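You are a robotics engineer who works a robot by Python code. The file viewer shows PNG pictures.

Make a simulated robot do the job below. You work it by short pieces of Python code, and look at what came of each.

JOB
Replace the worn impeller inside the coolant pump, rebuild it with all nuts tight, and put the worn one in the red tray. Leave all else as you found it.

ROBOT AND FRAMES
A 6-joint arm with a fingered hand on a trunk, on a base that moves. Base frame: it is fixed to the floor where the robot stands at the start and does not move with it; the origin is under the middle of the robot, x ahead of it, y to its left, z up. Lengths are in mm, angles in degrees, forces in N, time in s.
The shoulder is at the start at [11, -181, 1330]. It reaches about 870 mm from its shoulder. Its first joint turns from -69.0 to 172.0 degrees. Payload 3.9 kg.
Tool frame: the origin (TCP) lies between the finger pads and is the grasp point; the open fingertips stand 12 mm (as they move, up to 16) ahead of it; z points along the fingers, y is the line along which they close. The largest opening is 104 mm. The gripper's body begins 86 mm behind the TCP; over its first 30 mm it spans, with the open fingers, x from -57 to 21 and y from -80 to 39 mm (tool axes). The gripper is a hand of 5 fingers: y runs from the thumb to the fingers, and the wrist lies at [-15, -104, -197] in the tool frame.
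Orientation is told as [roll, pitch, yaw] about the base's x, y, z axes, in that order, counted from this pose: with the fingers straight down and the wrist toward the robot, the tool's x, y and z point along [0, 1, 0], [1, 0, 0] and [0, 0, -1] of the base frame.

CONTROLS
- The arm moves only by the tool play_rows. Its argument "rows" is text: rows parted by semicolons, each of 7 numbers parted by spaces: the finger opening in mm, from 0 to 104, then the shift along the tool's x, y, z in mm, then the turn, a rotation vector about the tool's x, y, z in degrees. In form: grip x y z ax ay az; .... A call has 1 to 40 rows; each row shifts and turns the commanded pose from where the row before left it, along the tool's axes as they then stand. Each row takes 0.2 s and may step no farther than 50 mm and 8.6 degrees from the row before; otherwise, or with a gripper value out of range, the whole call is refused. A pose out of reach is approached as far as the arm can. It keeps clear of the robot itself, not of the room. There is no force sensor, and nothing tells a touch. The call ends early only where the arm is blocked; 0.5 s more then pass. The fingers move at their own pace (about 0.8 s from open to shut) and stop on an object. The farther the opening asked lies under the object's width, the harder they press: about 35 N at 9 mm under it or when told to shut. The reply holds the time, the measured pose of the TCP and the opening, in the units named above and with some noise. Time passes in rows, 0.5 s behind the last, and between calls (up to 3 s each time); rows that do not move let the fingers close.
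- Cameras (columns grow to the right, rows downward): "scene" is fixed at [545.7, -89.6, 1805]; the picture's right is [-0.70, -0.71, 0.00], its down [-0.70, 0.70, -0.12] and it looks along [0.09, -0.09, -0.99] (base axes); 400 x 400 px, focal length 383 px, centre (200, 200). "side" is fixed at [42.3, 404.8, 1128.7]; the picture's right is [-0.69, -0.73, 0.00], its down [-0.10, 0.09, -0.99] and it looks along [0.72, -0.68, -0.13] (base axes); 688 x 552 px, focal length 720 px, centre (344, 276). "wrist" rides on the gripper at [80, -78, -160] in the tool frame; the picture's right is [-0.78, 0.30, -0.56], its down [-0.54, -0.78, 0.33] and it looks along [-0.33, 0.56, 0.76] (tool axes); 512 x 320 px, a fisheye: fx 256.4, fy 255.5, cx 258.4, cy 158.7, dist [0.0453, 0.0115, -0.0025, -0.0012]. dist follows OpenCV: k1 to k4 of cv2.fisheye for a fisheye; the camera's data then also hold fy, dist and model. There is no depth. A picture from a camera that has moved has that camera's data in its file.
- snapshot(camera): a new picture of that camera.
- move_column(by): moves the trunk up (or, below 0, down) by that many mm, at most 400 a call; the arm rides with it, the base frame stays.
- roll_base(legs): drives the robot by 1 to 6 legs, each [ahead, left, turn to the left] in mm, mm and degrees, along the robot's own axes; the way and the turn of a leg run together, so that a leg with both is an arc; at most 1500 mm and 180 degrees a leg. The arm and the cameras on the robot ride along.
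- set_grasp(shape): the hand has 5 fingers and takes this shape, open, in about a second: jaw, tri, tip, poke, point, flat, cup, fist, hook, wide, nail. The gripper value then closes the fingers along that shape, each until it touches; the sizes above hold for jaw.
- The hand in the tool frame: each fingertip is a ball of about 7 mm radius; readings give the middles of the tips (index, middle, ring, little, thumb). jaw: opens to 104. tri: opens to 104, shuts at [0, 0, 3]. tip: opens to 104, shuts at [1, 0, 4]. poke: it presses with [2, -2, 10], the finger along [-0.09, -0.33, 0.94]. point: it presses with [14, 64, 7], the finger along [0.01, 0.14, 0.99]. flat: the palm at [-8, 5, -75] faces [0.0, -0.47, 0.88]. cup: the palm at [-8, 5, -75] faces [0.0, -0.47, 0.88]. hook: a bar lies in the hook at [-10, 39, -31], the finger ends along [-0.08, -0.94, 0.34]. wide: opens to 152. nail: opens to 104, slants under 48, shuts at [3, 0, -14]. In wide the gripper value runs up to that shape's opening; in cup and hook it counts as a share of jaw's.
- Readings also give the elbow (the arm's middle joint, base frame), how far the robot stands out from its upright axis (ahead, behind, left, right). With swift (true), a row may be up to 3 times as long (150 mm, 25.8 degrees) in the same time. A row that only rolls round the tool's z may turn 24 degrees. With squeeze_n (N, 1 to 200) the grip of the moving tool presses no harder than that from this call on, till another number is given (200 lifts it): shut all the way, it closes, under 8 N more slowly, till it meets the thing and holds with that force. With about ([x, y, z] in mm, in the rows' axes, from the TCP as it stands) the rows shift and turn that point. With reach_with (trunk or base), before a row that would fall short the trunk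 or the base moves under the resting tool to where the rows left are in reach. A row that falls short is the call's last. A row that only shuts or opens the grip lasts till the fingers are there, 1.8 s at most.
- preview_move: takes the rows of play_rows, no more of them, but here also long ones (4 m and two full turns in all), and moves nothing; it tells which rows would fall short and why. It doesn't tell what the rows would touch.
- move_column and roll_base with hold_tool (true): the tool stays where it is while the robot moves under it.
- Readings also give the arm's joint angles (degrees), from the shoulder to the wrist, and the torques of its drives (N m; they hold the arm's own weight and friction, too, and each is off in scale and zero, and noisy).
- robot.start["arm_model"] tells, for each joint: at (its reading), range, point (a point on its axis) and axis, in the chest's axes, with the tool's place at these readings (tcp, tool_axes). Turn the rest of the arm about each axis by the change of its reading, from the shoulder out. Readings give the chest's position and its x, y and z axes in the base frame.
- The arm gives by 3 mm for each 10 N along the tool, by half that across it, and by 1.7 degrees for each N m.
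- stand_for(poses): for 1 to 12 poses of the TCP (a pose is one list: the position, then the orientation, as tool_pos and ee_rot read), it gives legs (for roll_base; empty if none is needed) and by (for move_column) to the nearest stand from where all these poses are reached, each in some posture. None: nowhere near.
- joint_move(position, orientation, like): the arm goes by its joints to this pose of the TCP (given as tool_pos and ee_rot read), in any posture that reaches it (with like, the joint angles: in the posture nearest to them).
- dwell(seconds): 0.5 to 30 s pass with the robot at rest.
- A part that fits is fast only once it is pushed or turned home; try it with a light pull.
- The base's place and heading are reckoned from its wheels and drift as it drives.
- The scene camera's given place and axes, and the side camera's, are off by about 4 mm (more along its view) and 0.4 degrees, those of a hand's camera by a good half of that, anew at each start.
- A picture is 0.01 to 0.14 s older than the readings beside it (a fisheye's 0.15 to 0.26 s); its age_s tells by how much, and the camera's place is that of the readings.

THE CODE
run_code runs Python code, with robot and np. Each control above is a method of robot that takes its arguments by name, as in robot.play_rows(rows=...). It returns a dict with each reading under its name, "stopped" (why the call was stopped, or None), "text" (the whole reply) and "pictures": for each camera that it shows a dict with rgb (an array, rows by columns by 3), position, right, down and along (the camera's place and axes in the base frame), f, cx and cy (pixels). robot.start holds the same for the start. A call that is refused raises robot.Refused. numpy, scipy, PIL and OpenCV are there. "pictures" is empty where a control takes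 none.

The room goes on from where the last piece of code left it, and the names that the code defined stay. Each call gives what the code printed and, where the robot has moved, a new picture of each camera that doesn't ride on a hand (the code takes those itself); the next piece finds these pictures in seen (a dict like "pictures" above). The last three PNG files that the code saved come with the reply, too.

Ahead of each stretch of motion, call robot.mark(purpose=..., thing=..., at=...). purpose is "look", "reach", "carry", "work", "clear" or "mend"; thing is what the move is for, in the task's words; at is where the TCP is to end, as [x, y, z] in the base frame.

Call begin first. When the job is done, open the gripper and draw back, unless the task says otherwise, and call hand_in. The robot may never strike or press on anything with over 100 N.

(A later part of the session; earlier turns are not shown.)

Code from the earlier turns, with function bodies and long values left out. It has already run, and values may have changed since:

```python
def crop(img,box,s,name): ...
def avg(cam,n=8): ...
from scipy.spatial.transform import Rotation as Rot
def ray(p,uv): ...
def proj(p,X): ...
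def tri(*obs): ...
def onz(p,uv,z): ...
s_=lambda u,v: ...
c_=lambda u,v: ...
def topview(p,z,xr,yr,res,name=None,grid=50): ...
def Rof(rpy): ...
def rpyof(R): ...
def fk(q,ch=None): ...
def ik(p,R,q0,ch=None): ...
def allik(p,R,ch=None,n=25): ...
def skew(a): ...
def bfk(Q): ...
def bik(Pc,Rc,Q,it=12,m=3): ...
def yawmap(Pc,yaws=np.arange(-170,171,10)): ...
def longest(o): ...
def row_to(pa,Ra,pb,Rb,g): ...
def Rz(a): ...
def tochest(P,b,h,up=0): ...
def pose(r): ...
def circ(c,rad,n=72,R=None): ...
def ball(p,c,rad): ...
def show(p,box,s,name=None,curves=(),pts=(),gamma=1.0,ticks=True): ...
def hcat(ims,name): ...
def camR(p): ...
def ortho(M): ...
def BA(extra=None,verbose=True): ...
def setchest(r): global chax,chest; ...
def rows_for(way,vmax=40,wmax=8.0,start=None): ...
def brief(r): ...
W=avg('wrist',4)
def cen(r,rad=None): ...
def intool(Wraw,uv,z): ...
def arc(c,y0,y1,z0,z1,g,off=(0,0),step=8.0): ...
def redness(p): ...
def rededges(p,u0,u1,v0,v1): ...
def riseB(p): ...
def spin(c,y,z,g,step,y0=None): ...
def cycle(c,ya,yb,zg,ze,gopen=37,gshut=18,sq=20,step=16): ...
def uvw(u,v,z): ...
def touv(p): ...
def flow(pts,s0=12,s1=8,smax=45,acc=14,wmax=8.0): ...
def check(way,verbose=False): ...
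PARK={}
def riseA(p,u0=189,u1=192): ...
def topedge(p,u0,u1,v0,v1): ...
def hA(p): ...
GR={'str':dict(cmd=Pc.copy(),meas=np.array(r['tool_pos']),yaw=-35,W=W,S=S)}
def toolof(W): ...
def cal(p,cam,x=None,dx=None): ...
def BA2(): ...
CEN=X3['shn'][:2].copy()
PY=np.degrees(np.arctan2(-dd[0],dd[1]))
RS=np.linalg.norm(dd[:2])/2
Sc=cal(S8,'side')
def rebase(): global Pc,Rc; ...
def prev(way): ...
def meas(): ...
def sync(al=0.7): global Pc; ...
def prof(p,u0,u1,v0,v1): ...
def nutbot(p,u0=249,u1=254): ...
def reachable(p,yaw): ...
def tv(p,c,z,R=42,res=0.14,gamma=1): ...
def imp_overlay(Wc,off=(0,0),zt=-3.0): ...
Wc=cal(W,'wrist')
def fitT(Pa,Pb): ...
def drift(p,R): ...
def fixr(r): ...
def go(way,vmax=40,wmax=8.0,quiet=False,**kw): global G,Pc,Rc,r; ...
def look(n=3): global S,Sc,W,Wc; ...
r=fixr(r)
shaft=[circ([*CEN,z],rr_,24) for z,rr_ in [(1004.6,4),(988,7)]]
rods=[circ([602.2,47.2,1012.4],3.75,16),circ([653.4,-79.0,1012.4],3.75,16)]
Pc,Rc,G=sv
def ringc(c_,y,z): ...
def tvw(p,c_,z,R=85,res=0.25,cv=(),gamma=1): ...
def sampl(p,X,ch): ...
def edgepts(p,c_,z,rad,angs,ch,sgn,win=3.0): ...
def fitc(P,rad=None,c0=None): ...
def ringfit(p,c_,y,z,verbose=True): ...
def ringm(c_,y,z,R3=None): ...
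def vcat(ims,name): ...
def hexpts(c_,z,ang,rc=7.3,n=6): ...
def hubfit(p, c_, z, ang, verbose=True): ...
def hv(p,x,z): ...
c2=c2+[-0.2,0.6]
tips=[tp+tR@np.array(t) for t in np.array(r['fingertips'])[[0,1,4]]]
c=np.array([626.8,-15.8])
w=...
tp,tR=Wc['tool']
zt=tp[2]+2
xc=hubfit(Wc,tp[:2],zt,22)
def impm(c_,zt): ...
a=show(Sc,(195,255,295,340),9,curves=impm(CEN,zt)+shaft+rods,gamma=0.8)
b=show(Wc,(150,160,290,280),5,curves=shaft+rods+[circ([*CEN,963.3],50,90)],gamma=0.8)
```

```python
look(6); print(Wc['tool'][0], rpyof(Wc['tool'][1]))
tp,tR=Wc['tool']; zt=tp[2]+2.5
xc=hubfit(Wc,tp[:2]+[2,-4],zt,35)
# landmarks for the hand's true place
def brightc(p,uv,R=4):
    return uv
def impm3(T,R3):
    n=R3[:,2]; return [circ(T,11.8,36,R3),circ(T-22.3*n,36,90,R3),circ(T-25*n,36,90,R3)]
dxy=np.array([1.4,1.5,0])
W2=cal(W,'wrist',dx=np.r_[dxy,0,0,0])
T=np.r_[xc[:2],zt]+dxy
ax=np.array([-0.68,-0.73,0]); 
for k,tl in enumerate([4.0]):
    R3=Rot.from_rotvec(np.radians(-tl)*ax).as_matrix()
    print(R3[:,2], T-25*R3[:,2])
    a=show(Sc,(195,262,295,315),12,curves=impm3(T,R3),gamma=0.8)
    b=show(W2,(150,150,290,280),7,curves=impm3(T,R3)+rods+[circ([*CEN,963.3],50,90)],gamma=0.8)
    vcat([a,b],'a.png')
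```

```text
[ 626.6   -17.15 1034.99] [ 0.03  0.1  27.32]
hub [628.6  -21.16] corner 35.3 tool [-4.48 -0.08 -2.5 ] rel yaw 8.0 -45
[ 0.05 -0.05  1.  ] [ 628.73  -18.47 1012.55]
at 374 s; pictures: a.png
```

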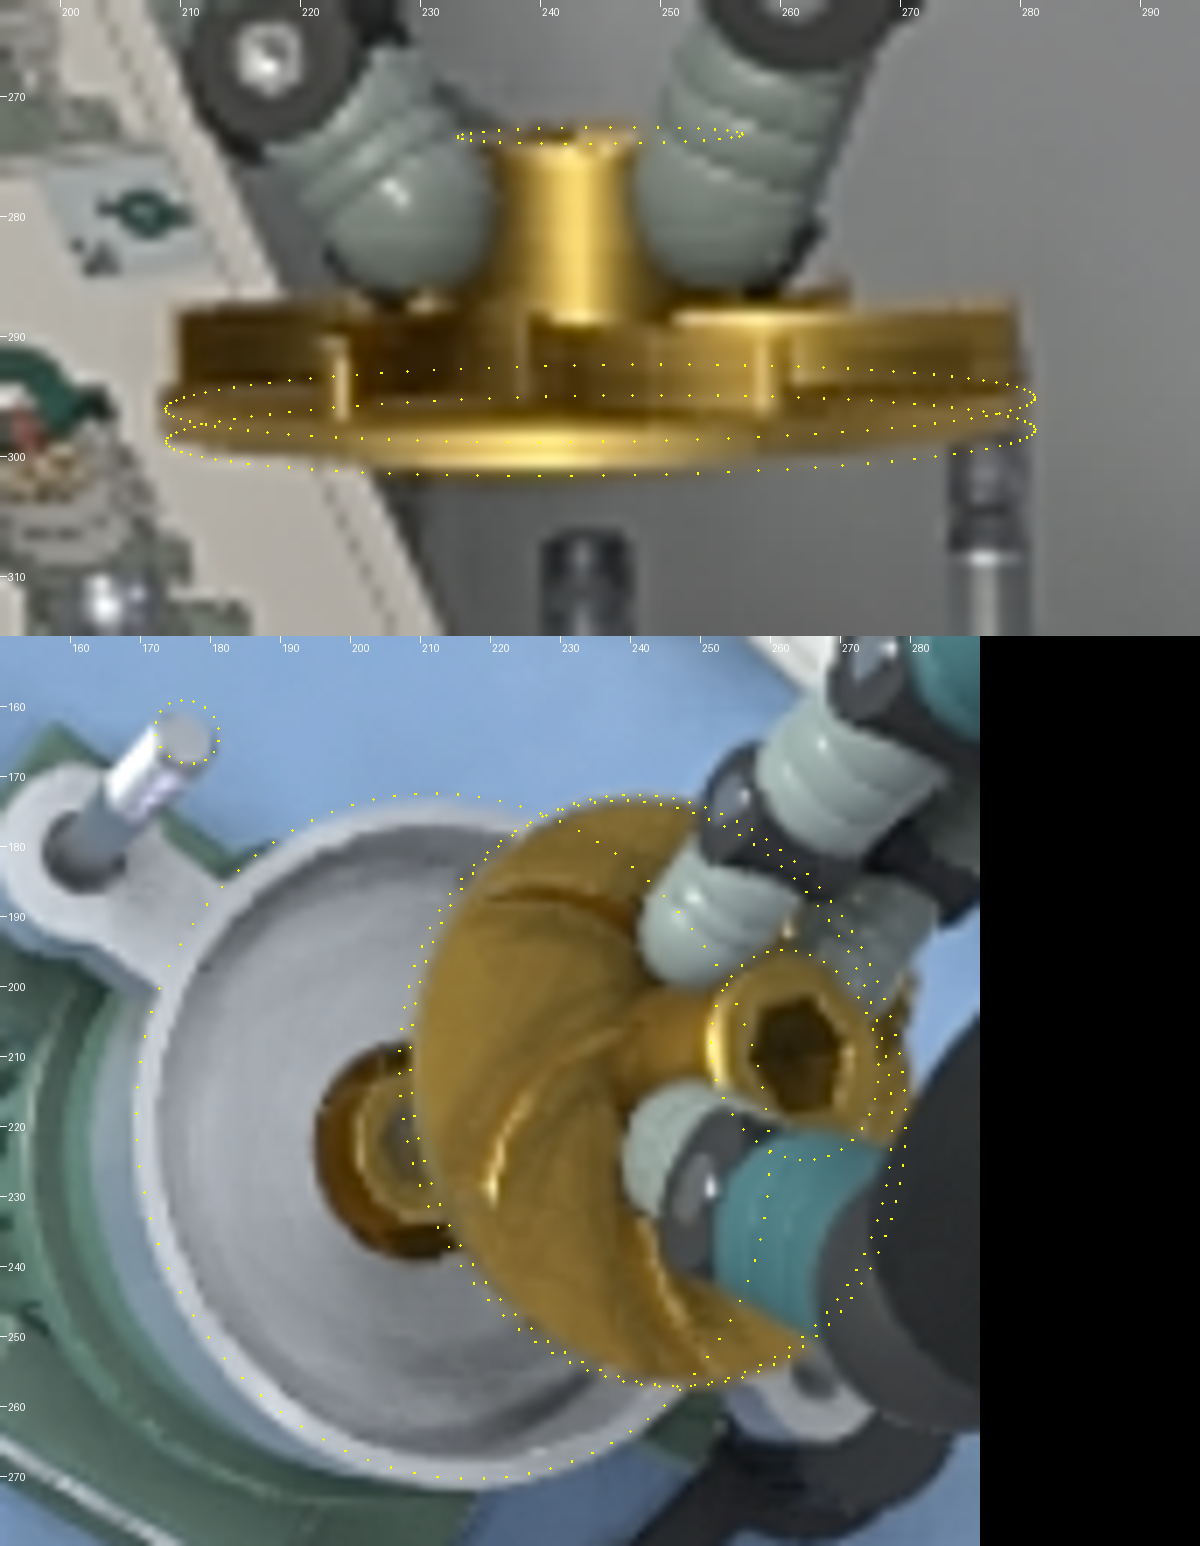

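```python
Tt=tp+dxy; M=np.array([630.3,-19.0,1025.0])
Q=Rz(-13)@Rot.from_rotvec(np.radians(3.0)*ax).as_matrix()
Tn=np.r_[CEN,1025]+Q@(Tt-M); d=Tn-Tt; print(d)
Rn=Q@Rc; pn=Pc+d; print(rpyof(Rn),pn)
w=[(pn-[0,0,2],Rn,8,2),(pn-[0,0,5],Rn,8,1),(pn-[0,0,17],Rn,8,2)]
assert check(w) and prev(w)
go(w,squeeze_n=18)
look(5); print(Wc['tool'][0], rpyof(Wc['tool'][1]), meas()[0]); cen(r)
tp,tR=Wc['tool']; zt=tp[2]+2.5
xc=hubfit(Wc,CEN,zt,22)
a=show(Sc,(195,265,295,340),9,curves=impm(CEN,zt)+shaft+rods,gamma=0.8)
b=show(Wc,(150,160,290,280),5,curves=shaft+rods+[circ([*CEN,963.3],50,90)],gamma=0.8)
hcat([a,b],'a.png')
```

```text
[-1.94  3.88 -0.22]
[-2.83 -0.99 14.82] [ 624.86  -11.92 1033.78]
check rows 3 err 0.0 sv 87 qmin [ 24.  12. 103.   2. -93.  11.] qmax [ 25.  12. 104.   2. -90.  11.] elbow zmin [ 270. -114. 1045.]
preview: every row is in reach
t 375.1 pos [623.19, -13.13, 1017.3] err [-1.7 -1.2  0.5] rot [-3.0, -1.1, 14.42] cmd [-2.8 -1.  14.8] w 13.8 stop None
   tips [[8.6, 10.3, 2.6], [-9.1, 14.8, 3.5], [-0.3, -13.9, 1.5]] q [24.0, 10.5, 0.0, 104.0, 0.0, -90.9, 10.5] tq [13.65, 4.07, 0.09, 6.59, -0.86, 0.95, 0.08]
[ 624.04  -12.54 1017.55] [-2.96 -1.11 14.39] [ 623.55  -12.81 1017.32]
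   grasp centre tool [-3.2  0.9] rad 8.1 world [ 624.9  -16.1 1015. ]
hub [625.19 -17.03] corner 21.0 tool [-4.76  0.04 -2.26] rel yaw 6.6 -56
at 375 s; pictures: scene, side, a.png
```

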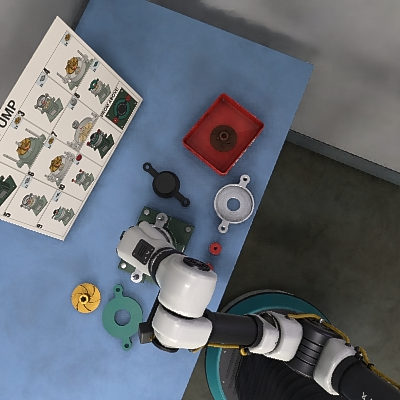

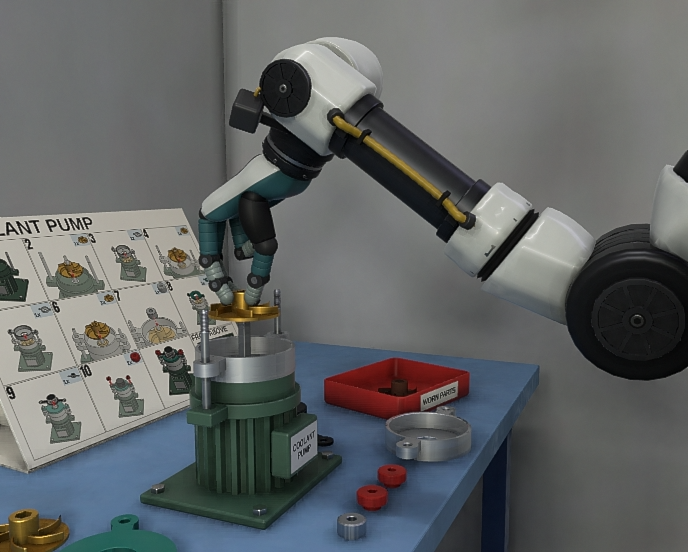

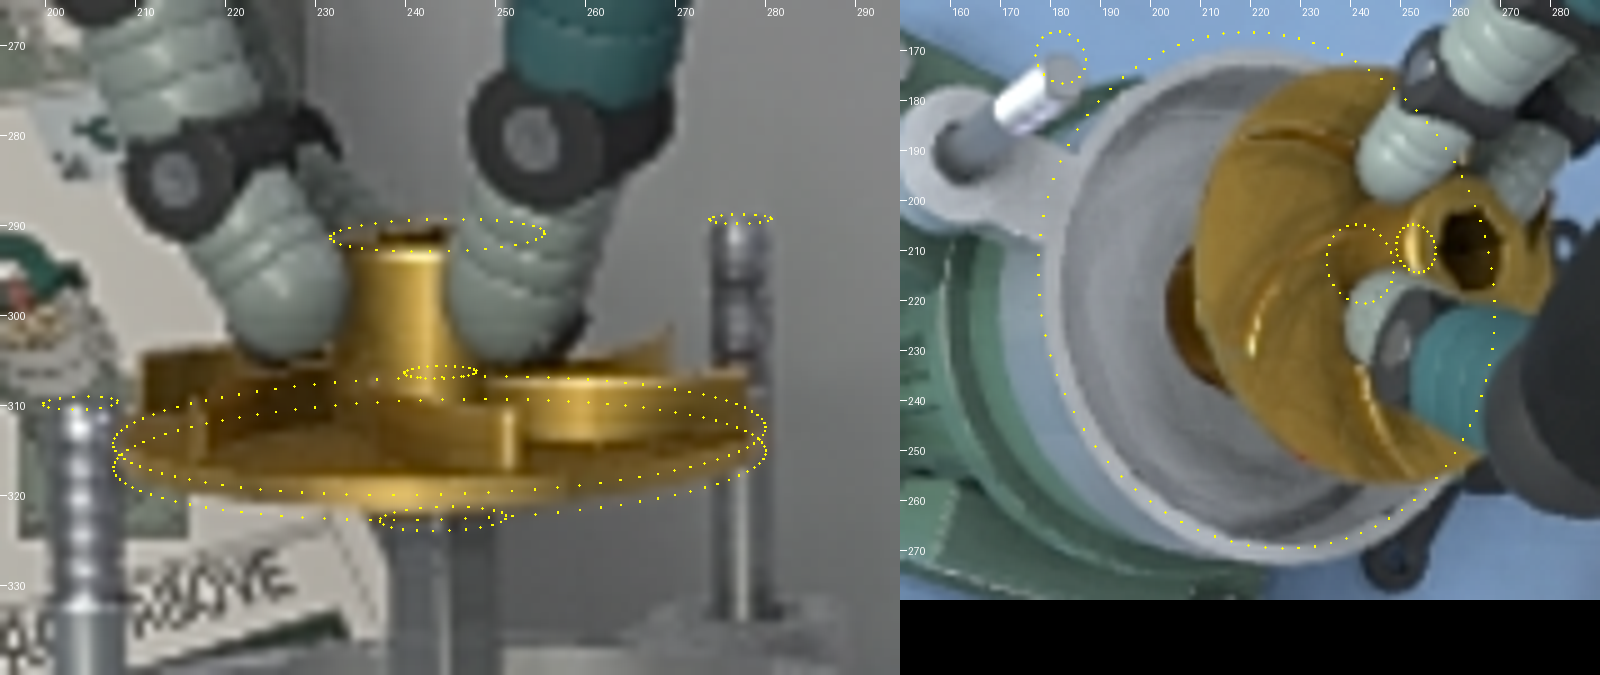

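```python
pn=Pc+[0.3,-0.3,0]
w=[(pn-[0,0,15],Rn,8,3),(pn-[0,0,15],Rn,8,1)]
go(w,squeeze_n=18)
look(4); print(Wc['tool'][0], rpyof(Wc['tool'][1]), meas()[0]); cen(r)
tp,tR=Wc['tool']; zt=tp[2]+2.5
a=show(Sc,(195,280,295,355),9,curves=impm(CEN,zt)+shaft+rods,gamma=0.8)
b=show(Wc,(150,160,290,280),5,gamma=0.8)
hcat([a,b],'a.png')
```

```text
t 376.0 pos [624.58, -13.84, 1002.1] err [-0.6 -1.6  0.3] rot [-2.9, -1.0, 14.52] cmd [-2.8 -1.  14.8] w 13.9 stop None
   tips [[8.6, 10.3, 2.6], [-8.7, 15.7, 3.6], [-0.3, -13.9, 1.5]] q [22.5, 10.4, 0.0, 103.1, 0.0, -88.6, 10.8] tq [13.09, 3.79, -0.06, 7.11, -1.09, 0.47, 0.05]
[ 624.66  -13.19 1002.47] [-2.91 -1.01 14.43] [ 624.32  -13.6  1002.21]
   grasp centre tool [-3.8  1.1] rad 8.4 world [626.7 -17.3 999.7]
at 376 s; pictures: scene, side, a.png
```

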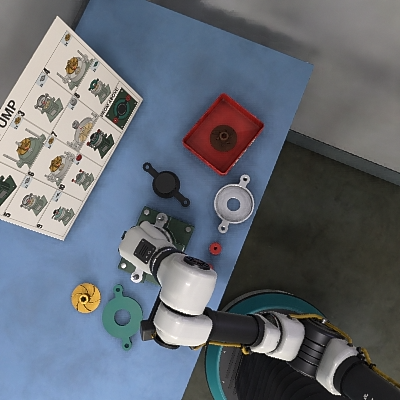

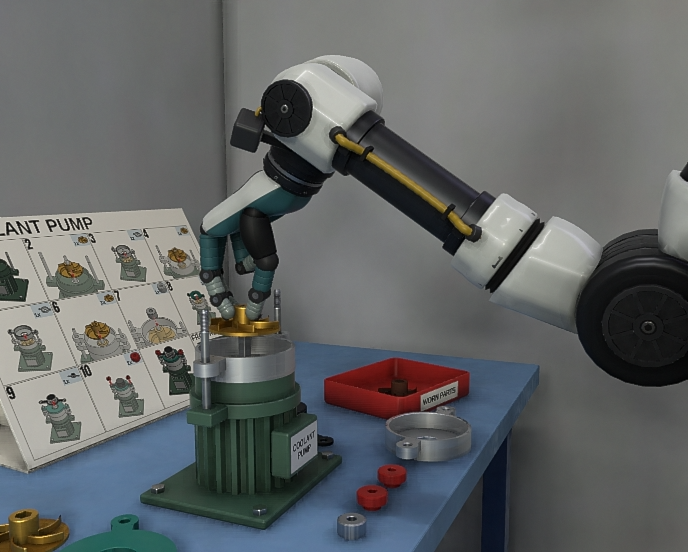

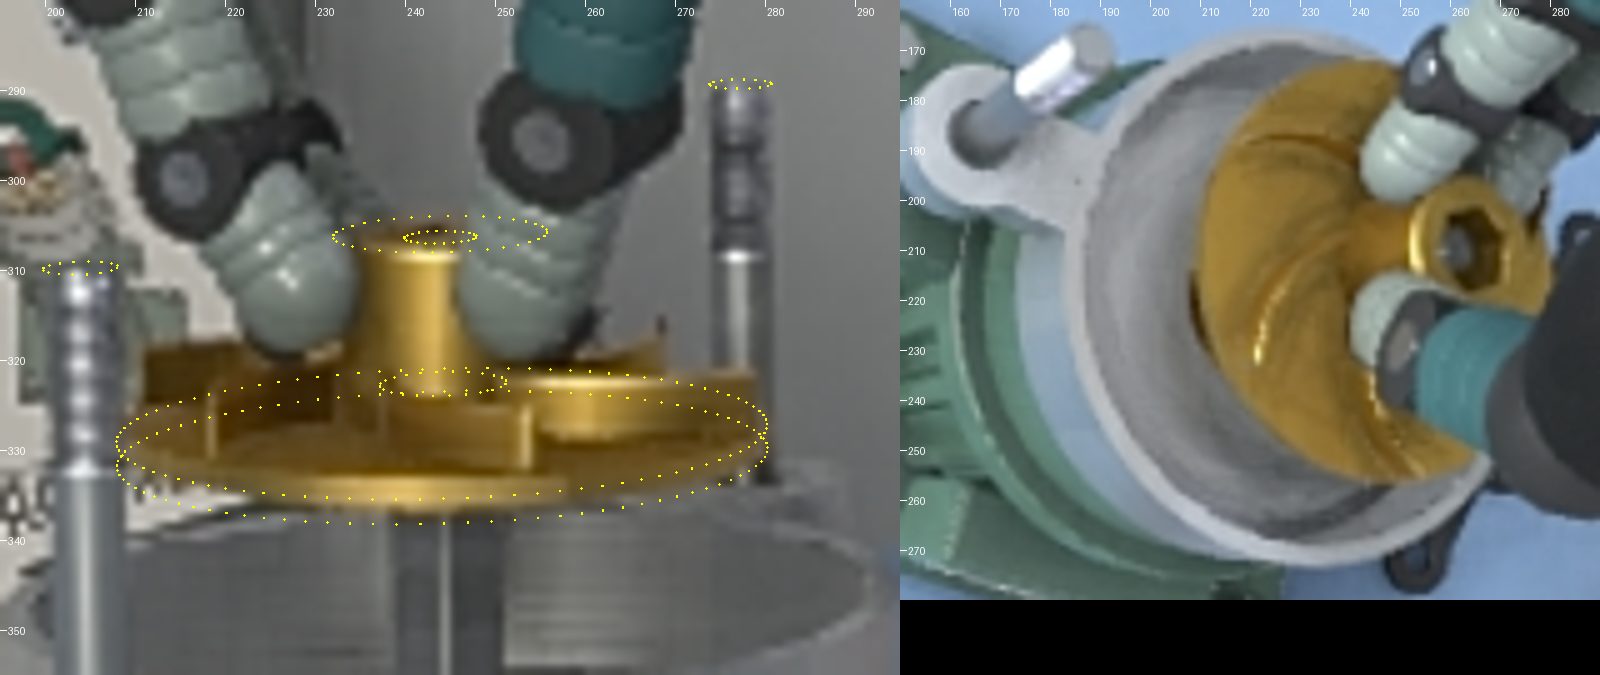

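```python
pn=Pc.copy()
w=[([*pn[:2],976],Rn,8,3),([*pn[:2],969],Rn,8,1),([*pn[:2],964.2],Rn,8,1),([*pn[:2],964.2],Rn,8,1)]
assert check(w)
go(w,squeeze_n=18)
look(4); print(Wc['tool'][0], rpyof(Wc['tool'][1]), meas()[0]); cen(r)
Sr=cal(GR['imp2']['S'],'side')
hcat([show(p_,(205,315,290,370),9,curves=[circ([*CEN,968.7],11.8,36)],gamma=0.8) for p_ in (Sr,Sc)],'a.png')
```

```text
check rows 4 err 0.0 sv 95 qmin [ 19.  11.  99.   1. -84.  11.] qmax [ 20.  11. 100.   1. -82.  11.] elbow zmin [ 249. -120. 1033.]
t 377.3 pos [624.39, -12.54, 967.3] err [-0.8 -0.3  3.1] rot [-2.9, -1.2, 14.42] cmd [-2.8 -1.  14.8] w 13.8 stop None
   tips [[8.6, 10.3, 2.6], [-8.7, 15.7, 3.6], [-0.3, -13.9, 1.5]] q [19.7, 9.7, 0.0, 99.6, -0.9, -82.2, 11.2] tq [10.76, 3.47, -0.07, 5.93, -0.86, 0.28, -0.05]
[624.55 -12.63 966.35] [-2.92 -1.22 14.42] [624.15 -12.8  966.72]
   grasp centre tool [-3.8  1.1] rad 8.4 world [626.5 -16.  965. ]
at 377 s; pictures: scene, side, a.png
```

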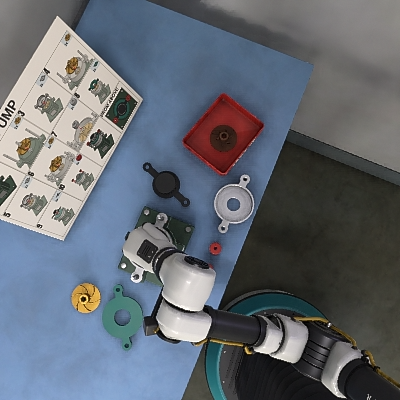

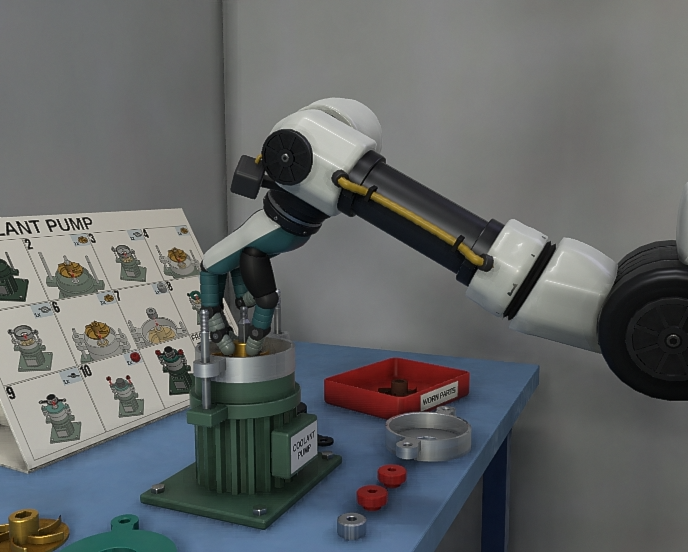

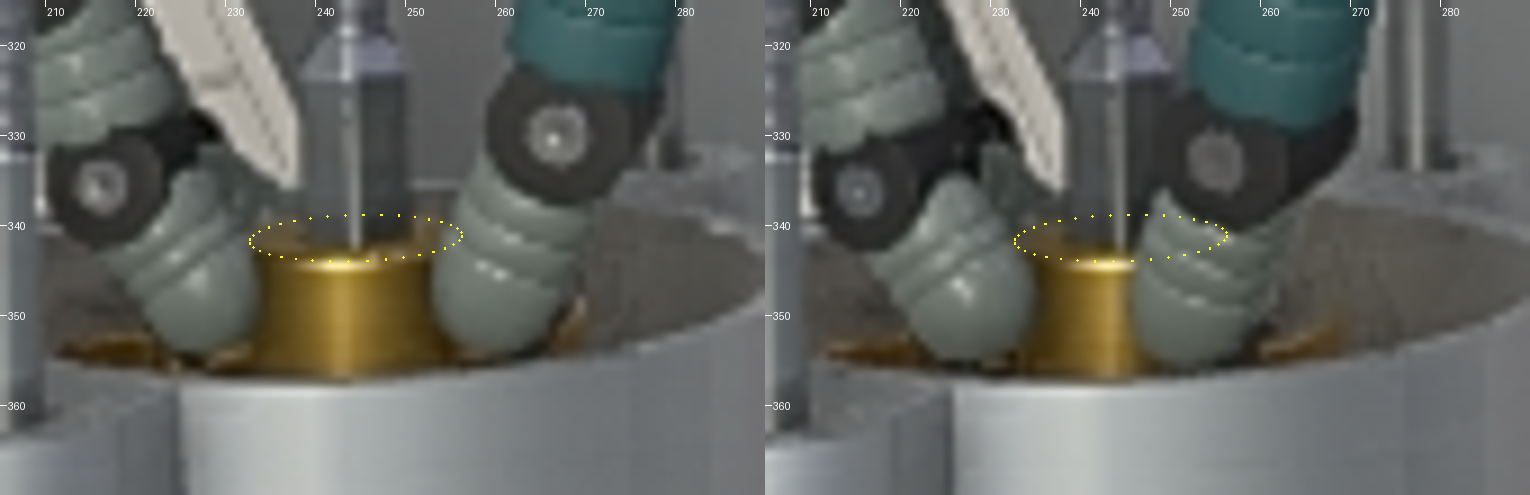

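```python
robot.mark(purpose='clear',thing='middle impeller',at=[625.5,-14,1024])
pn=Pc.copy()
go([(pn,Rn,36,1),([*pn[:2],976],Rn,36,1),([625.5,-13.5,1002],Rof([-1.5,-0.5,16]),36,1),([626,-15,1024],18,38,1)])
robot.mark(purpose='reach',thing='upper stage ring',at=[565.2,-230,843])
p2=np.array([565.8,-229.5])
w2=flow([(uvw(-6,-25,1038),19,50),(uvw(-25,-100,1036),20,72),(uvw(-48,-158,1010),20,88),(uvw(-105,-175,925),20,102),([*p2,880],20,104),([*p2,865],20,104)],s0=20,s1=7)+[([*p2,865],20,104,1)]*2
assert check(w2) and prev(w2)
go(w2)
look(4); print(Wc['tool'][0], rpyof(Wc['tool'][1]), meas()[0])
Wp=cal(PARK['ring2']['W'],'wrist'); Wg=cal(GR['ring2']['W'],'wrist')
o1=ringfit(Wg,CEN,PY,988.3); o2=ringfit(Wp,p2,20,845.8); o3=ringfit(Wc,p2-[2,1],20,845.8)
hcat([tvw(Wp,p2,845.8,cv=[o2[3],o2[4]]),tvw(Wc,p2,845.8,cv=[o3[3],o3[4]])],'a.png')
tp,tR=Wc['tool']; tips=[tp+tR@np.array(t) for t in np.array(r['fingertips'])[[0,1,4]]]
show(Sc,(365,375,495,470),9,'b.png',curves=[ball(Sc,t,7) for t in tips]+ringm(o3[0],o3[2],845.8),gamma=0.8)
```

```text
t 379.2 pos [624.58, -14.84, 1024.9] err [-1.4  0.2  0.9] rot [-0.3, 0.1, 17.82] cmd [ 0.  0. 18.] w 35.9 stop None
   tips [[8.4, 25.5, 4.1], [-8.7, 26.0, 4.2], [0.3, -26.9, 3.6]] q [24.6, 14.4, 0.0, 104.6, 8.3, -92.4, 10.4] tq [12.78, 3.81, -0.04, 5.71, -0.84, 0.6, 0.13]
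check rows 12 err 0.0 sv 47 qmin [-22.  21. 101.  16. -92.  12.] qmax [ 24.  61. 106.  46. -41.  30.] elbow zmin [ 290. -162. 1060.]
preview: every row is in reach
t 382.6 pos [566.54, -230.86, 865.8] err [ 0.7 -1.4  0.8] rot [-0.1, -0.2, 19.62] cmd [ 0.  0. 20.] w 98.1 stop None
   tips [[8.9, 55.2, 3.6], [-8.9, 59.1, 3.6], [-0.9, -59.1, 2.3]] q [-20.4, 54.2, 0.0, 101.7, 35.5, -41.8, 25.5] tq [5.02, 11.66, -0.06, 3.68, -1.0, 0.5, -0.04]
[ 566.02 -230.25  866.16] [-0.09 -0.21 19.62] [ 565.98 -230.56  866.1 ]
ring [628.86 -16.2 ] 0.08 ear [603.47  46.45] 0.21 dist 67.6 yaw 22.06 | tool [-0.39  0.12 -2.05] [67.22  0.21 -1.97] free r [629.  -16.4  49.7] [603.3  45.6  12.5]
ring [ 564.91 -230.63] 0.12 ear [ 541.89 -166.98] 0.1 dist 67.68 yaw 19.89 | tool [-0.45 -0.52 -2.8 ] [67.23 -0.59 -2.98] free r [ 564.8 -230.4   49.3] [ 541.5 -167.4   12.2]
ring [ 562.58 -231.63] 0.09 ear [ 539.73 -168.07] 0.07 dist 67.54 yaw 19.78 | tool [-0.12 -3.77 20.35] [67.42 -3.96 20.25] free r [ 562.5 -231.5   49.4] [ 539.5 -168.4   12. ]
at 383 s; pictures: scene, side, a.png, b.png
```

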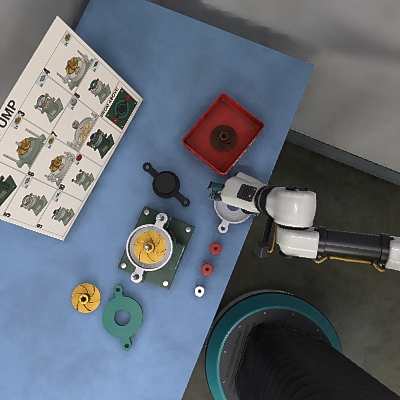

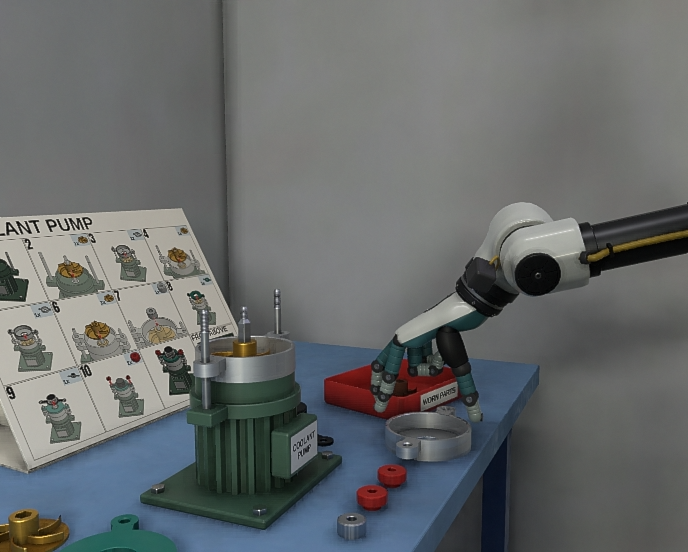

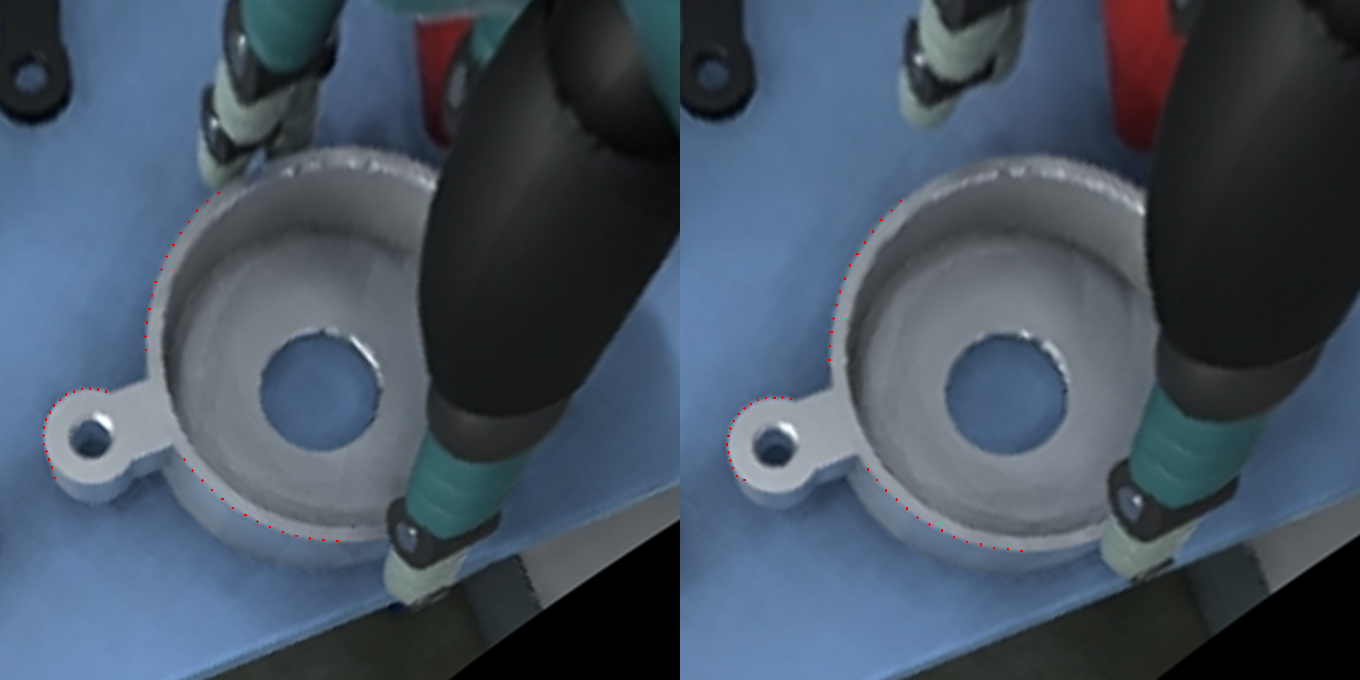

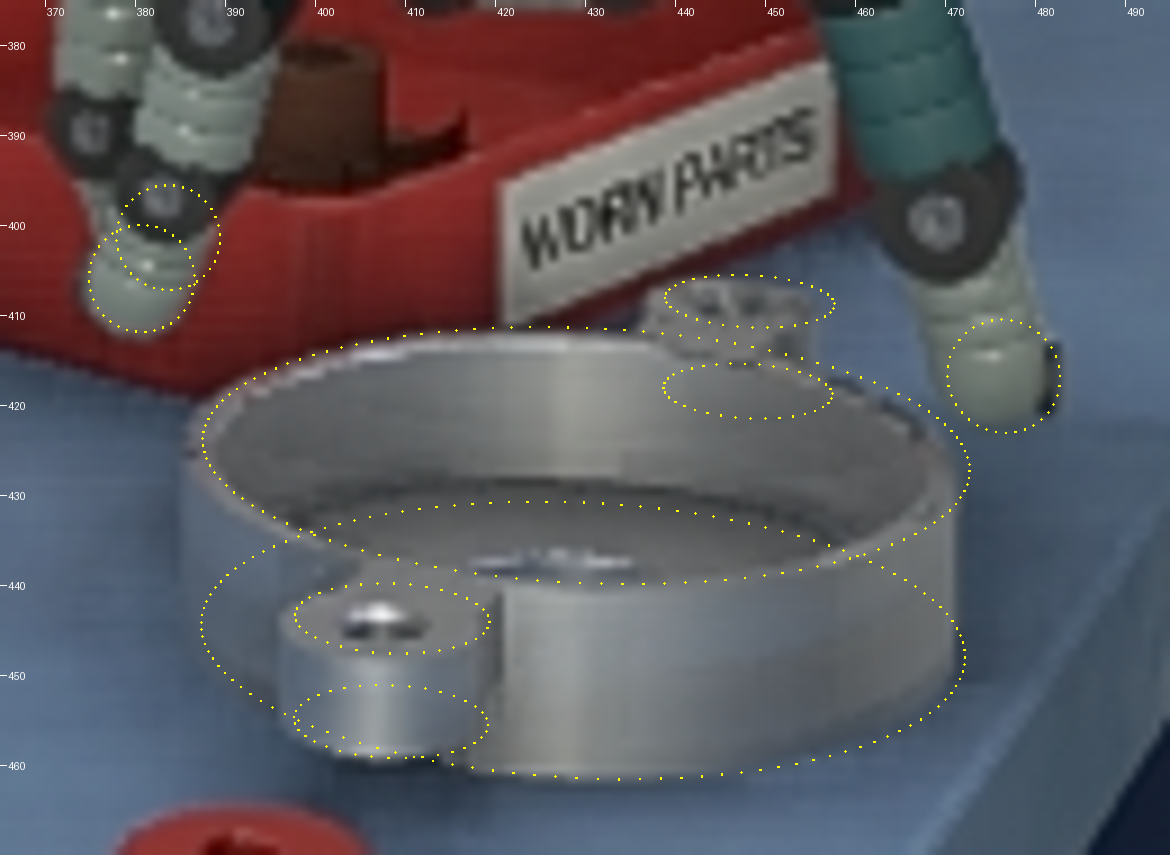

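```python
R_=Rof([0,0,20]); p2=Pc[:2]+(R_@[0.3,-2.2,0])[:2]
w=[([*p2,859],20.1,104,1),([*p2,850],20.1,104,1),([*p2,841.8],20.1,104,1),([*p2,841.8],20.1,104,1)]
assert check(w) and prev(w)
go(w)
look(3); print(Wc['tool'][0], rpyof(Wc['tool'][1]), meas()[0])
o3=ringfit(Wc,o3[0],20,845.8)
show(Wc,(130,110,370,320),3,'a.png')
```

```text
check rows 4 err 0.0 sv 62 qmin [-20.  49.  97.  36. -41.  19.] qmax [-18.  53. 100.  37. -41.  23.] elbow zmin [ 179. -369. 1114.]
preview: every row is in reach
t 386.7 pos [561.74, -230.44, 843.6] err [-1.9 -0.5  1.8] rot [-0.1, -0.2, 19.62] cmd [ 0.   0.  20.1] w 99.1 stop None
   tips [[9.5, 59.5, 2.1], [-8.9, 59.1, 3.6], [-0.9, -59.1, 2.3]] q [-18.6, 49.3, 0.0, 98.8, 34.2, -41.6, 21.1] tq [5.1, 12.24, 0.34, 4.88, -1.04, 0.52, -0.01]
[ 562.48 -230.62  843.18] [-0.13 -0.17 19.65] [ 561.86 -230.89  843.21]
ring [ 562.77 -233.25] 0.09 ear [ 539.37 -169.8 ] 0.08 dist 67.63 yaw 20.25 | tool [-2.59 -0.61 -2.62] [65.04 -1.3  -2.77] free r [ 562.8 -233.3   49.6] [ 539.1 -170.2   12.1]
at 387 s; pictures: scene, side, a.png
```

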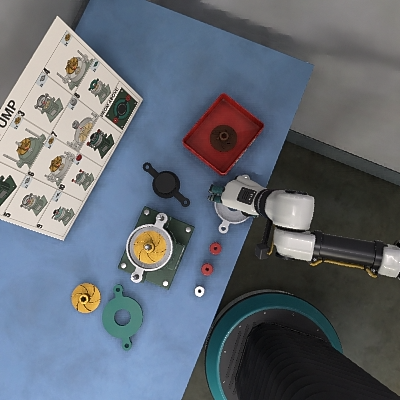

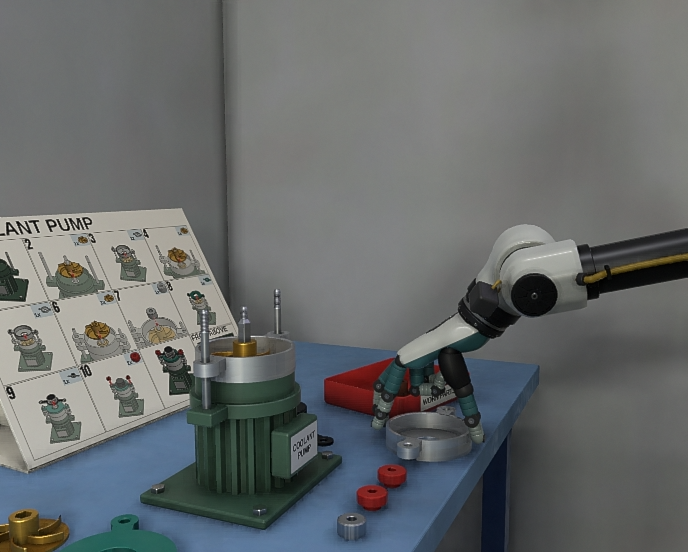

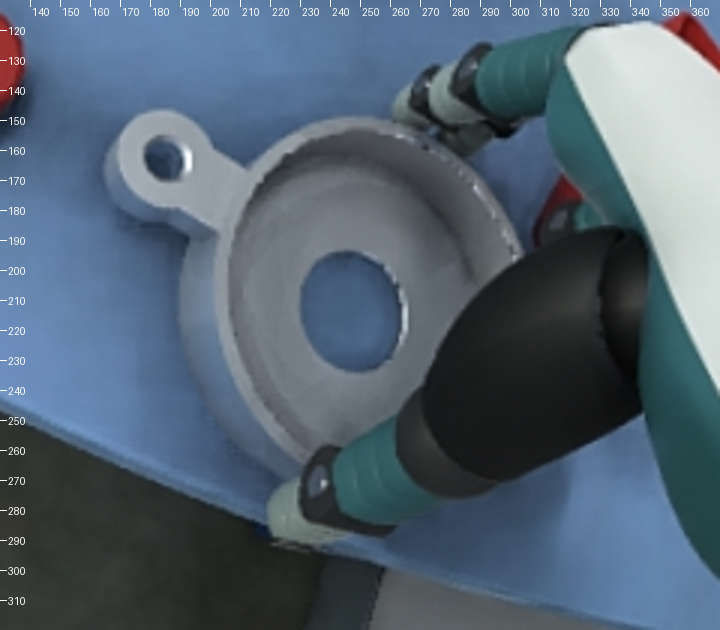

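```python
p2=Pc[:2]+(R_@[-1.8,-0.1,0])[:2]
go([([*p2,842],20.5,104,1),([*p2,842],20.5,88,1),([*p2,842],20.5,88,1)],squeeze_n=20)
look(3); print(Wc['tool'][0], rpyof(Wc['tool'][1]), meas()[0])
o3=ringfit(Wc,o3[0],20,845.8)
hcat([show(Wg,(150,120,330,300),4),show(Wc,(150,120,330,300),4)],'a.png')
```

```text
t 388.2 pos [562.73, -232.64, 844.2] err [-1.4 -0.9  2.2] rot [0.0, -0.1, 20.12] cmd [ 0.   0.  20.5] w 93.0 stop None
   tips [[8.4, 54.3, 4.5], [-8.9, 53.6, 4.9], [0.2, -53.5, 2.9]] q [-18.7, 50.1, 0.0, 98.6, 35.5, -41.2, 20.4] tq [4.9, 11.98, 0.04, 4.1, -1.07, 0.76, 0.01]
[ 563.23 -232.3   843.31] [-0.01 -0.08 20.07] [ 562.71 -232.56  843.31]
ring [ 563.25 -233.04] 0.09 ear [ 539.44 -169.98] 0.1 dist 67.41 yaw 20.68 | tool [-0.7  -0.24 -2.49] [66.7  -0.96 -2.5 ] free r [ 563.2 -232.9   49.3] [ 539.3 -170.1   11.9]
at 388 s; pictures: scene, side, a.png
```

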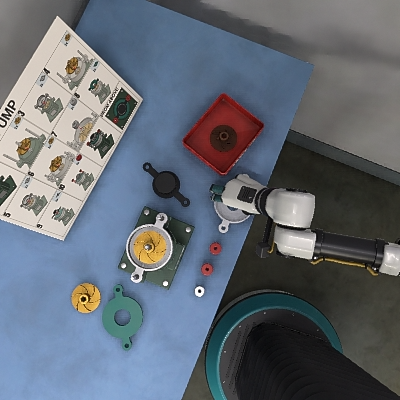

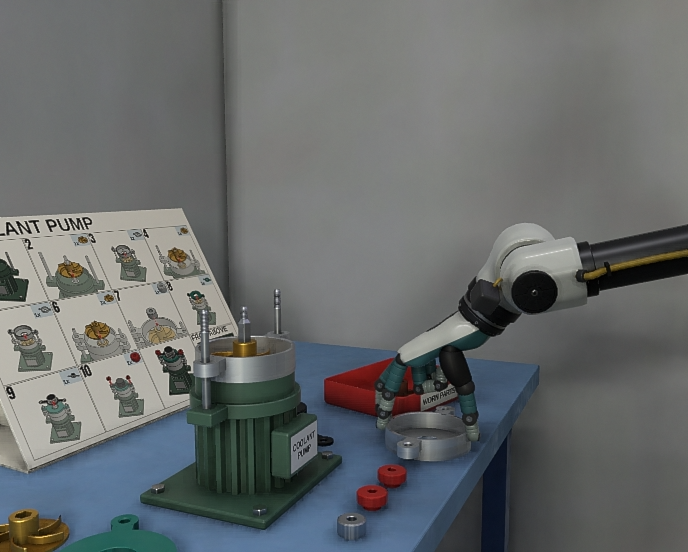

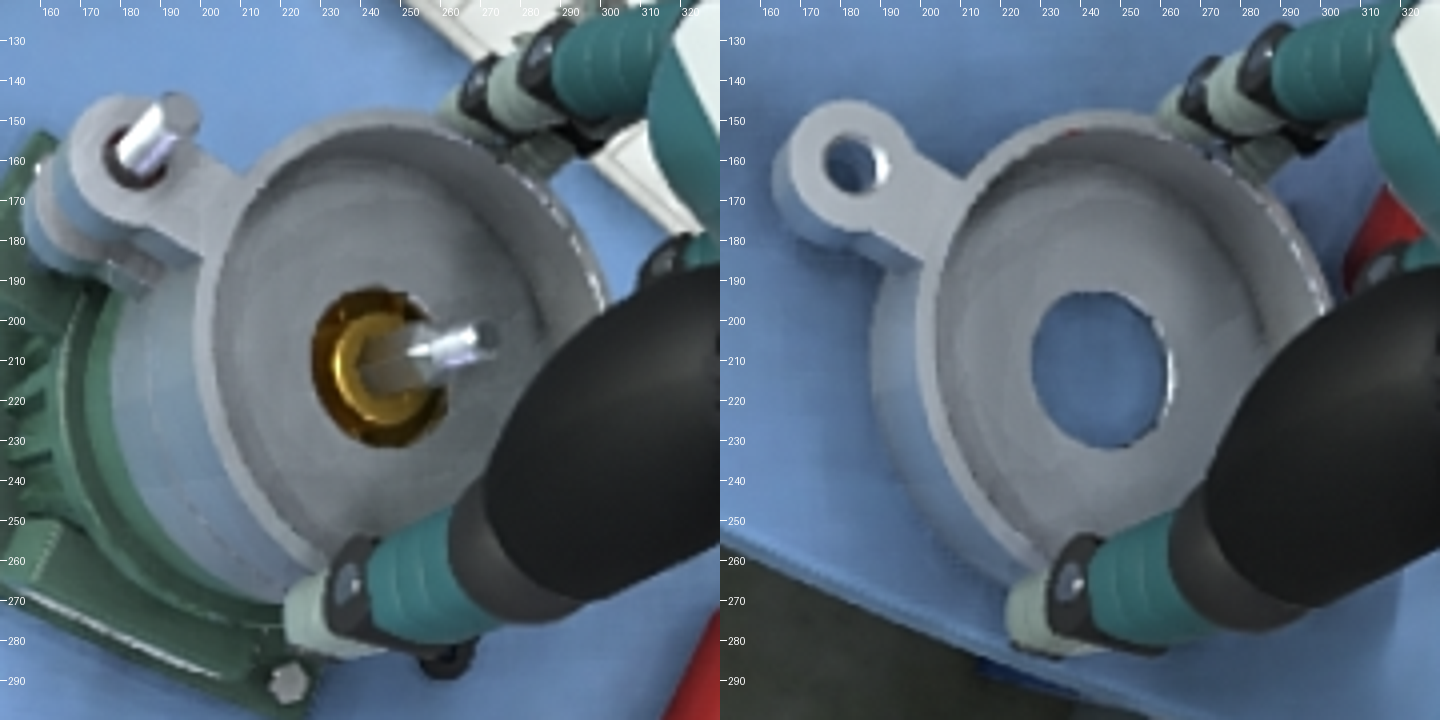

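```python
robot.mark(purpose='carry',thing='upper stage ring onto the pump',at=[627.5,-16,986.3])
cr=np.array([626.9,-16.0])
w=flow([([*p2,872],20.5,88),(uvw(-108,-176,925),20.5,88),(uvw(-50,-162,1020),21,88),(uvw(-24,-108,1052),21.3,88),(uvw(-3,-16,1050),21.8,88),([*cr,1040],21.8,88),([*cr,1028],21.8,88)],s0=10,s1=6,smax=42)+[([*cr,1028],21.8,88,1)]*2
assert check(w) and prev(w)
go(w,squeeze_n=20)
look(5); print(Wc['tool'][0], rpyof(Wc['tool'][1]), meas()[0])
zt=Wc['tool'][0][2]+2.0
o3=ringfit(Wc,CEN,22,zt)
def ringm(c_,y,z,R3=None):
    R_=Rz(y); c3=np.r_[c_,z]
    cv=[circ(c3,50,120),circ(c3-[0,0,24.2],50,120)]
    for s_ in (1,-1):
        e=c3+R_@[0,s_*RS,0]; cv+=[circ(e,11.7,36),circ(e-[0,0,12],11.7,36)]
    return cv
a=show(Sc,(180,262,305,330),11,curves=ringm(CEN,PY,zt)+rods,gamma=0.8)
b=show(Wc,(150,130,290,250),6,curves=rods+shaft+[circ([*CEN,968.7],11.8,36),circ([*CEN,963.3],50,90)]); vcat([a,b],'a.png')
```

```text
check rows 14 err 0.0 sv 44 qmin [-22.  17. 100.  13. -94.   8.] qmax [ 26.  62. 106.  48. -40.  28.] elbow zmin [ 285. -142. 1054.]
preview: every row is in reach
t 392.1 pos [626.08, -14.65, 1029.5] err [-0.8  1.3  1.5] rot [-0.1, -0.1, 21.52] cmd [ 0.   0.  21.8] w 93.0 stop None
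   tips [[8.4, 54.3, 4.5], [-8.9, 53.6, 4.9], [0.2, -53.5, 2.9]] q [24.9, 16.3, 0.0, 105.1, 12.5, -92.4, 8.2] tq [13.15, 4.95, 0.22, 6.83, -0.84, 0.73, 0.02]
[ 626.34  -15.56 1029.54] [-0.08 -0.12 21.49] [ 625.98  -15.37 1029.64]
ring [626.19 -16.25] 0.11 ear [600.85  46.31] 0.07 dist 67.49 yaw 22.05 | tool [-0.59 -0.39 -2.  ] [66.9  -1.06 -2.1 ] free r [625.9 -15.6  49. ] [600.7  46.1  11.9]
at 392 s; pictures: scene, side, a.png
```

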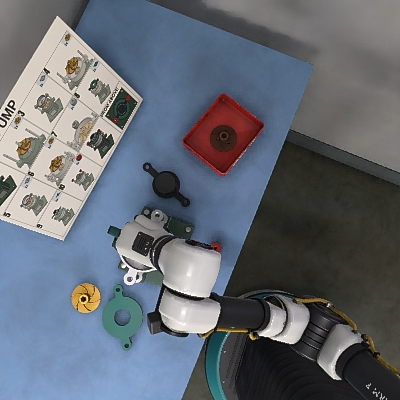

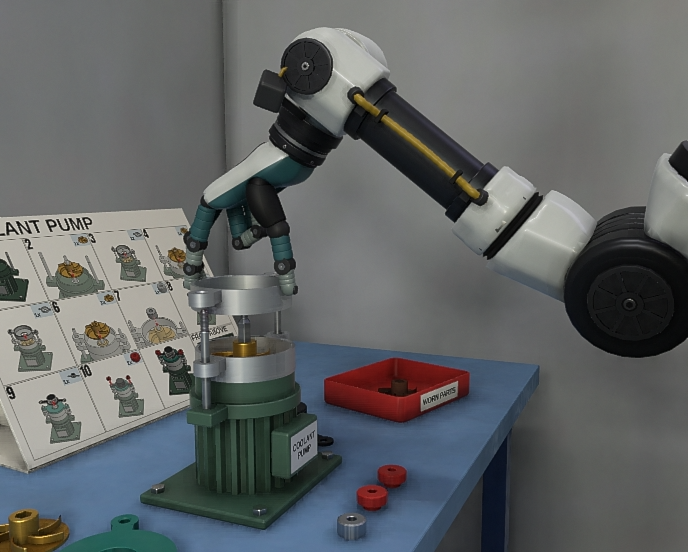

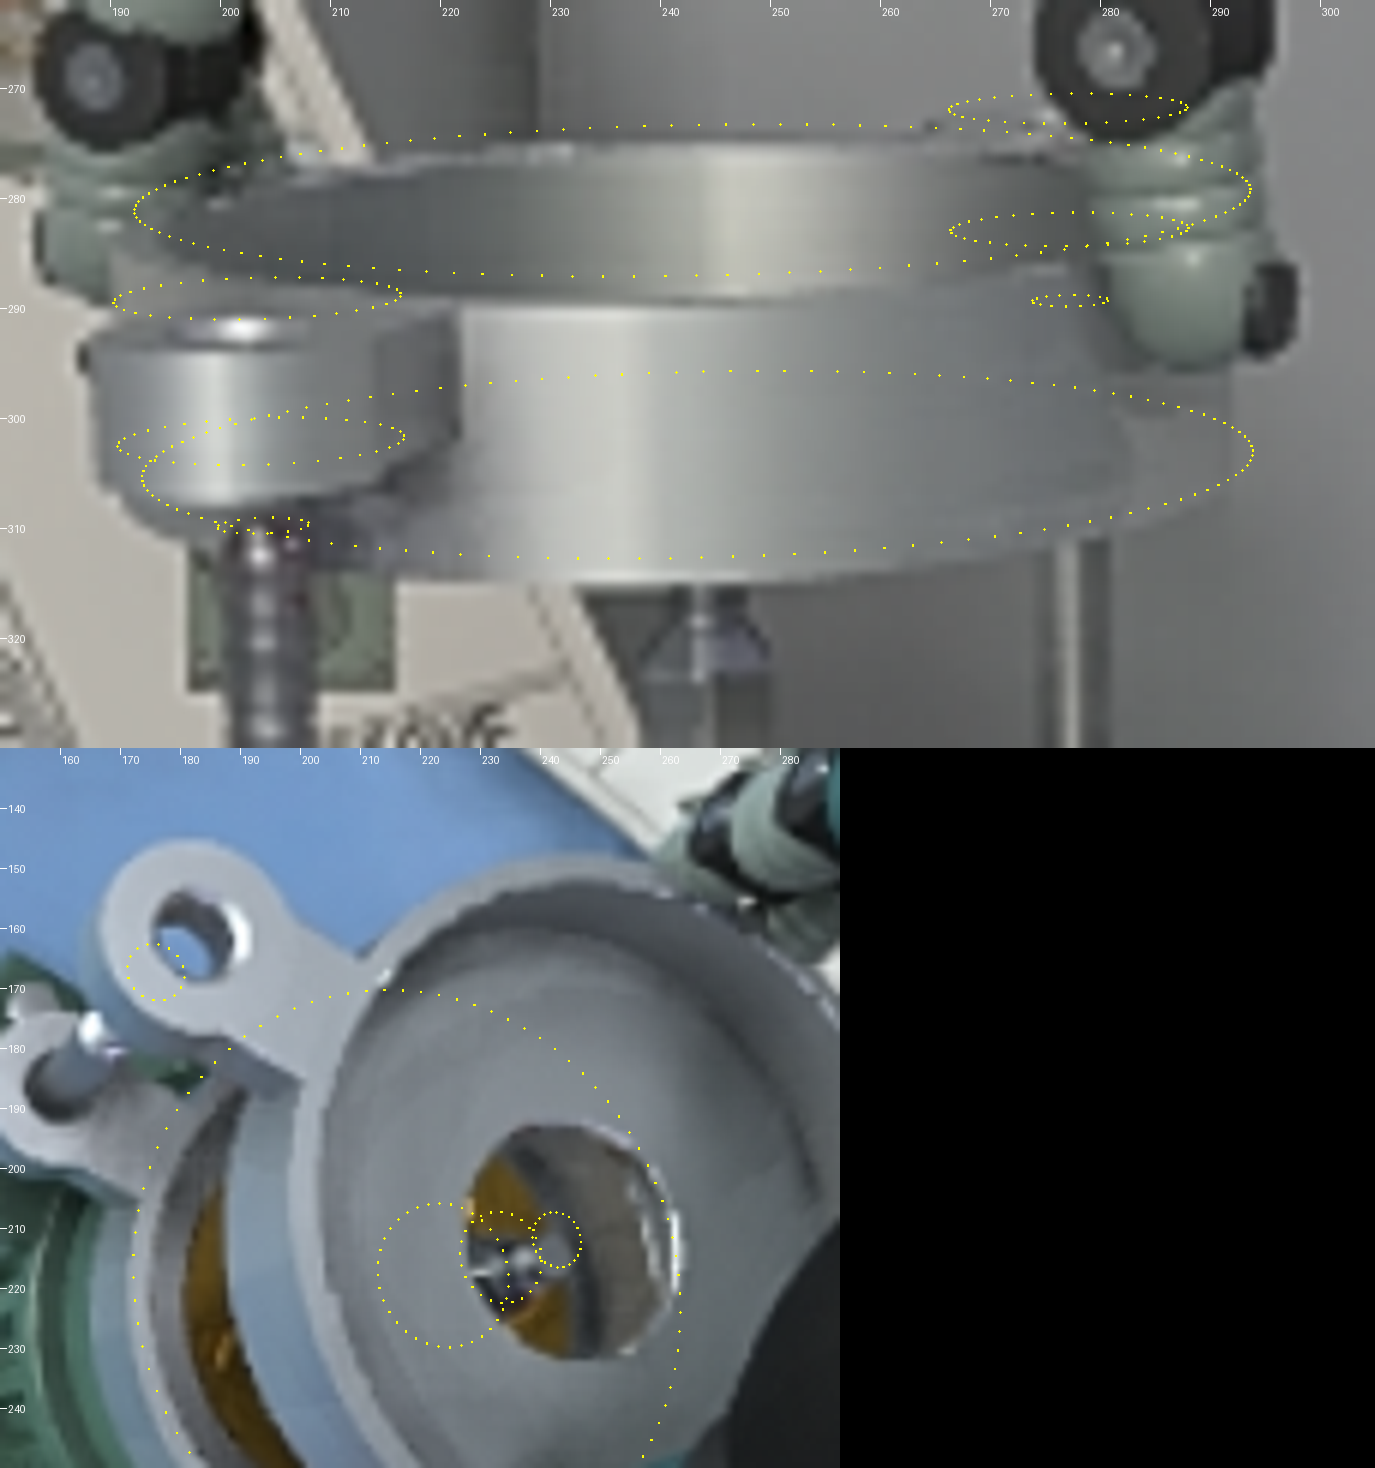

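```python
cr=cr+[-2.0,-0.7]
w=[([*cr,1027],21.8,88,1),([*cr,1026],21.8,88,1)]
go(w,squeeze_n=20)
look(5); print(Wc['tool'][0], rpyof(Wc['tool'][1]), meas()[0])
zt=Wc['tool'][0][2]+0.0
o3=ringfit(Wc,CEN,22,zt-0.4)
a=show(Sc,(180,262,305,330),11,curves=ringm(CEN,PY,zt)+rods,gamma=0.8)
b=show(Wc,(150,130,290,250),6,curves=rods+shaft[:1]); vcat([a,b],'a.png')
```

```text
t 392.6 pos [624.57, -16.74, 1028.6] err [-0.3 -0.   2.6] rot [-0.1, -0.2, 21.52] cmd [ 0.   0.  21.8] w 93.0 stop None
   tips [[8.4, 54.3, 4.5], [-8.9, 53.6, 4.9], [0.2, -53.5, 2.9]] q [24.3, 16.5, 0.0, 105.6, 12.6, -92.4, 8.4] tq [13.5, 5.55, 0.2, 6.44, -0.84, 0.82, 0.04]
[ 624.93  -16.98 1028.01] [-0.08 -0.22 21.51] [ 624.81  -17.1  1028.31]
ring [625.92 -17.46] 0.09 ear [600.74  45.23] 0.09 dist 67.56 yaw 21.88 | tool [-0.81  0.74  0.4 ] [66.75  0.3   0.3 ] free r [626.1 -17.8  49.8] [600.5  44.9  12. ]
at 393 s; pictures: scene, side, a.png
```

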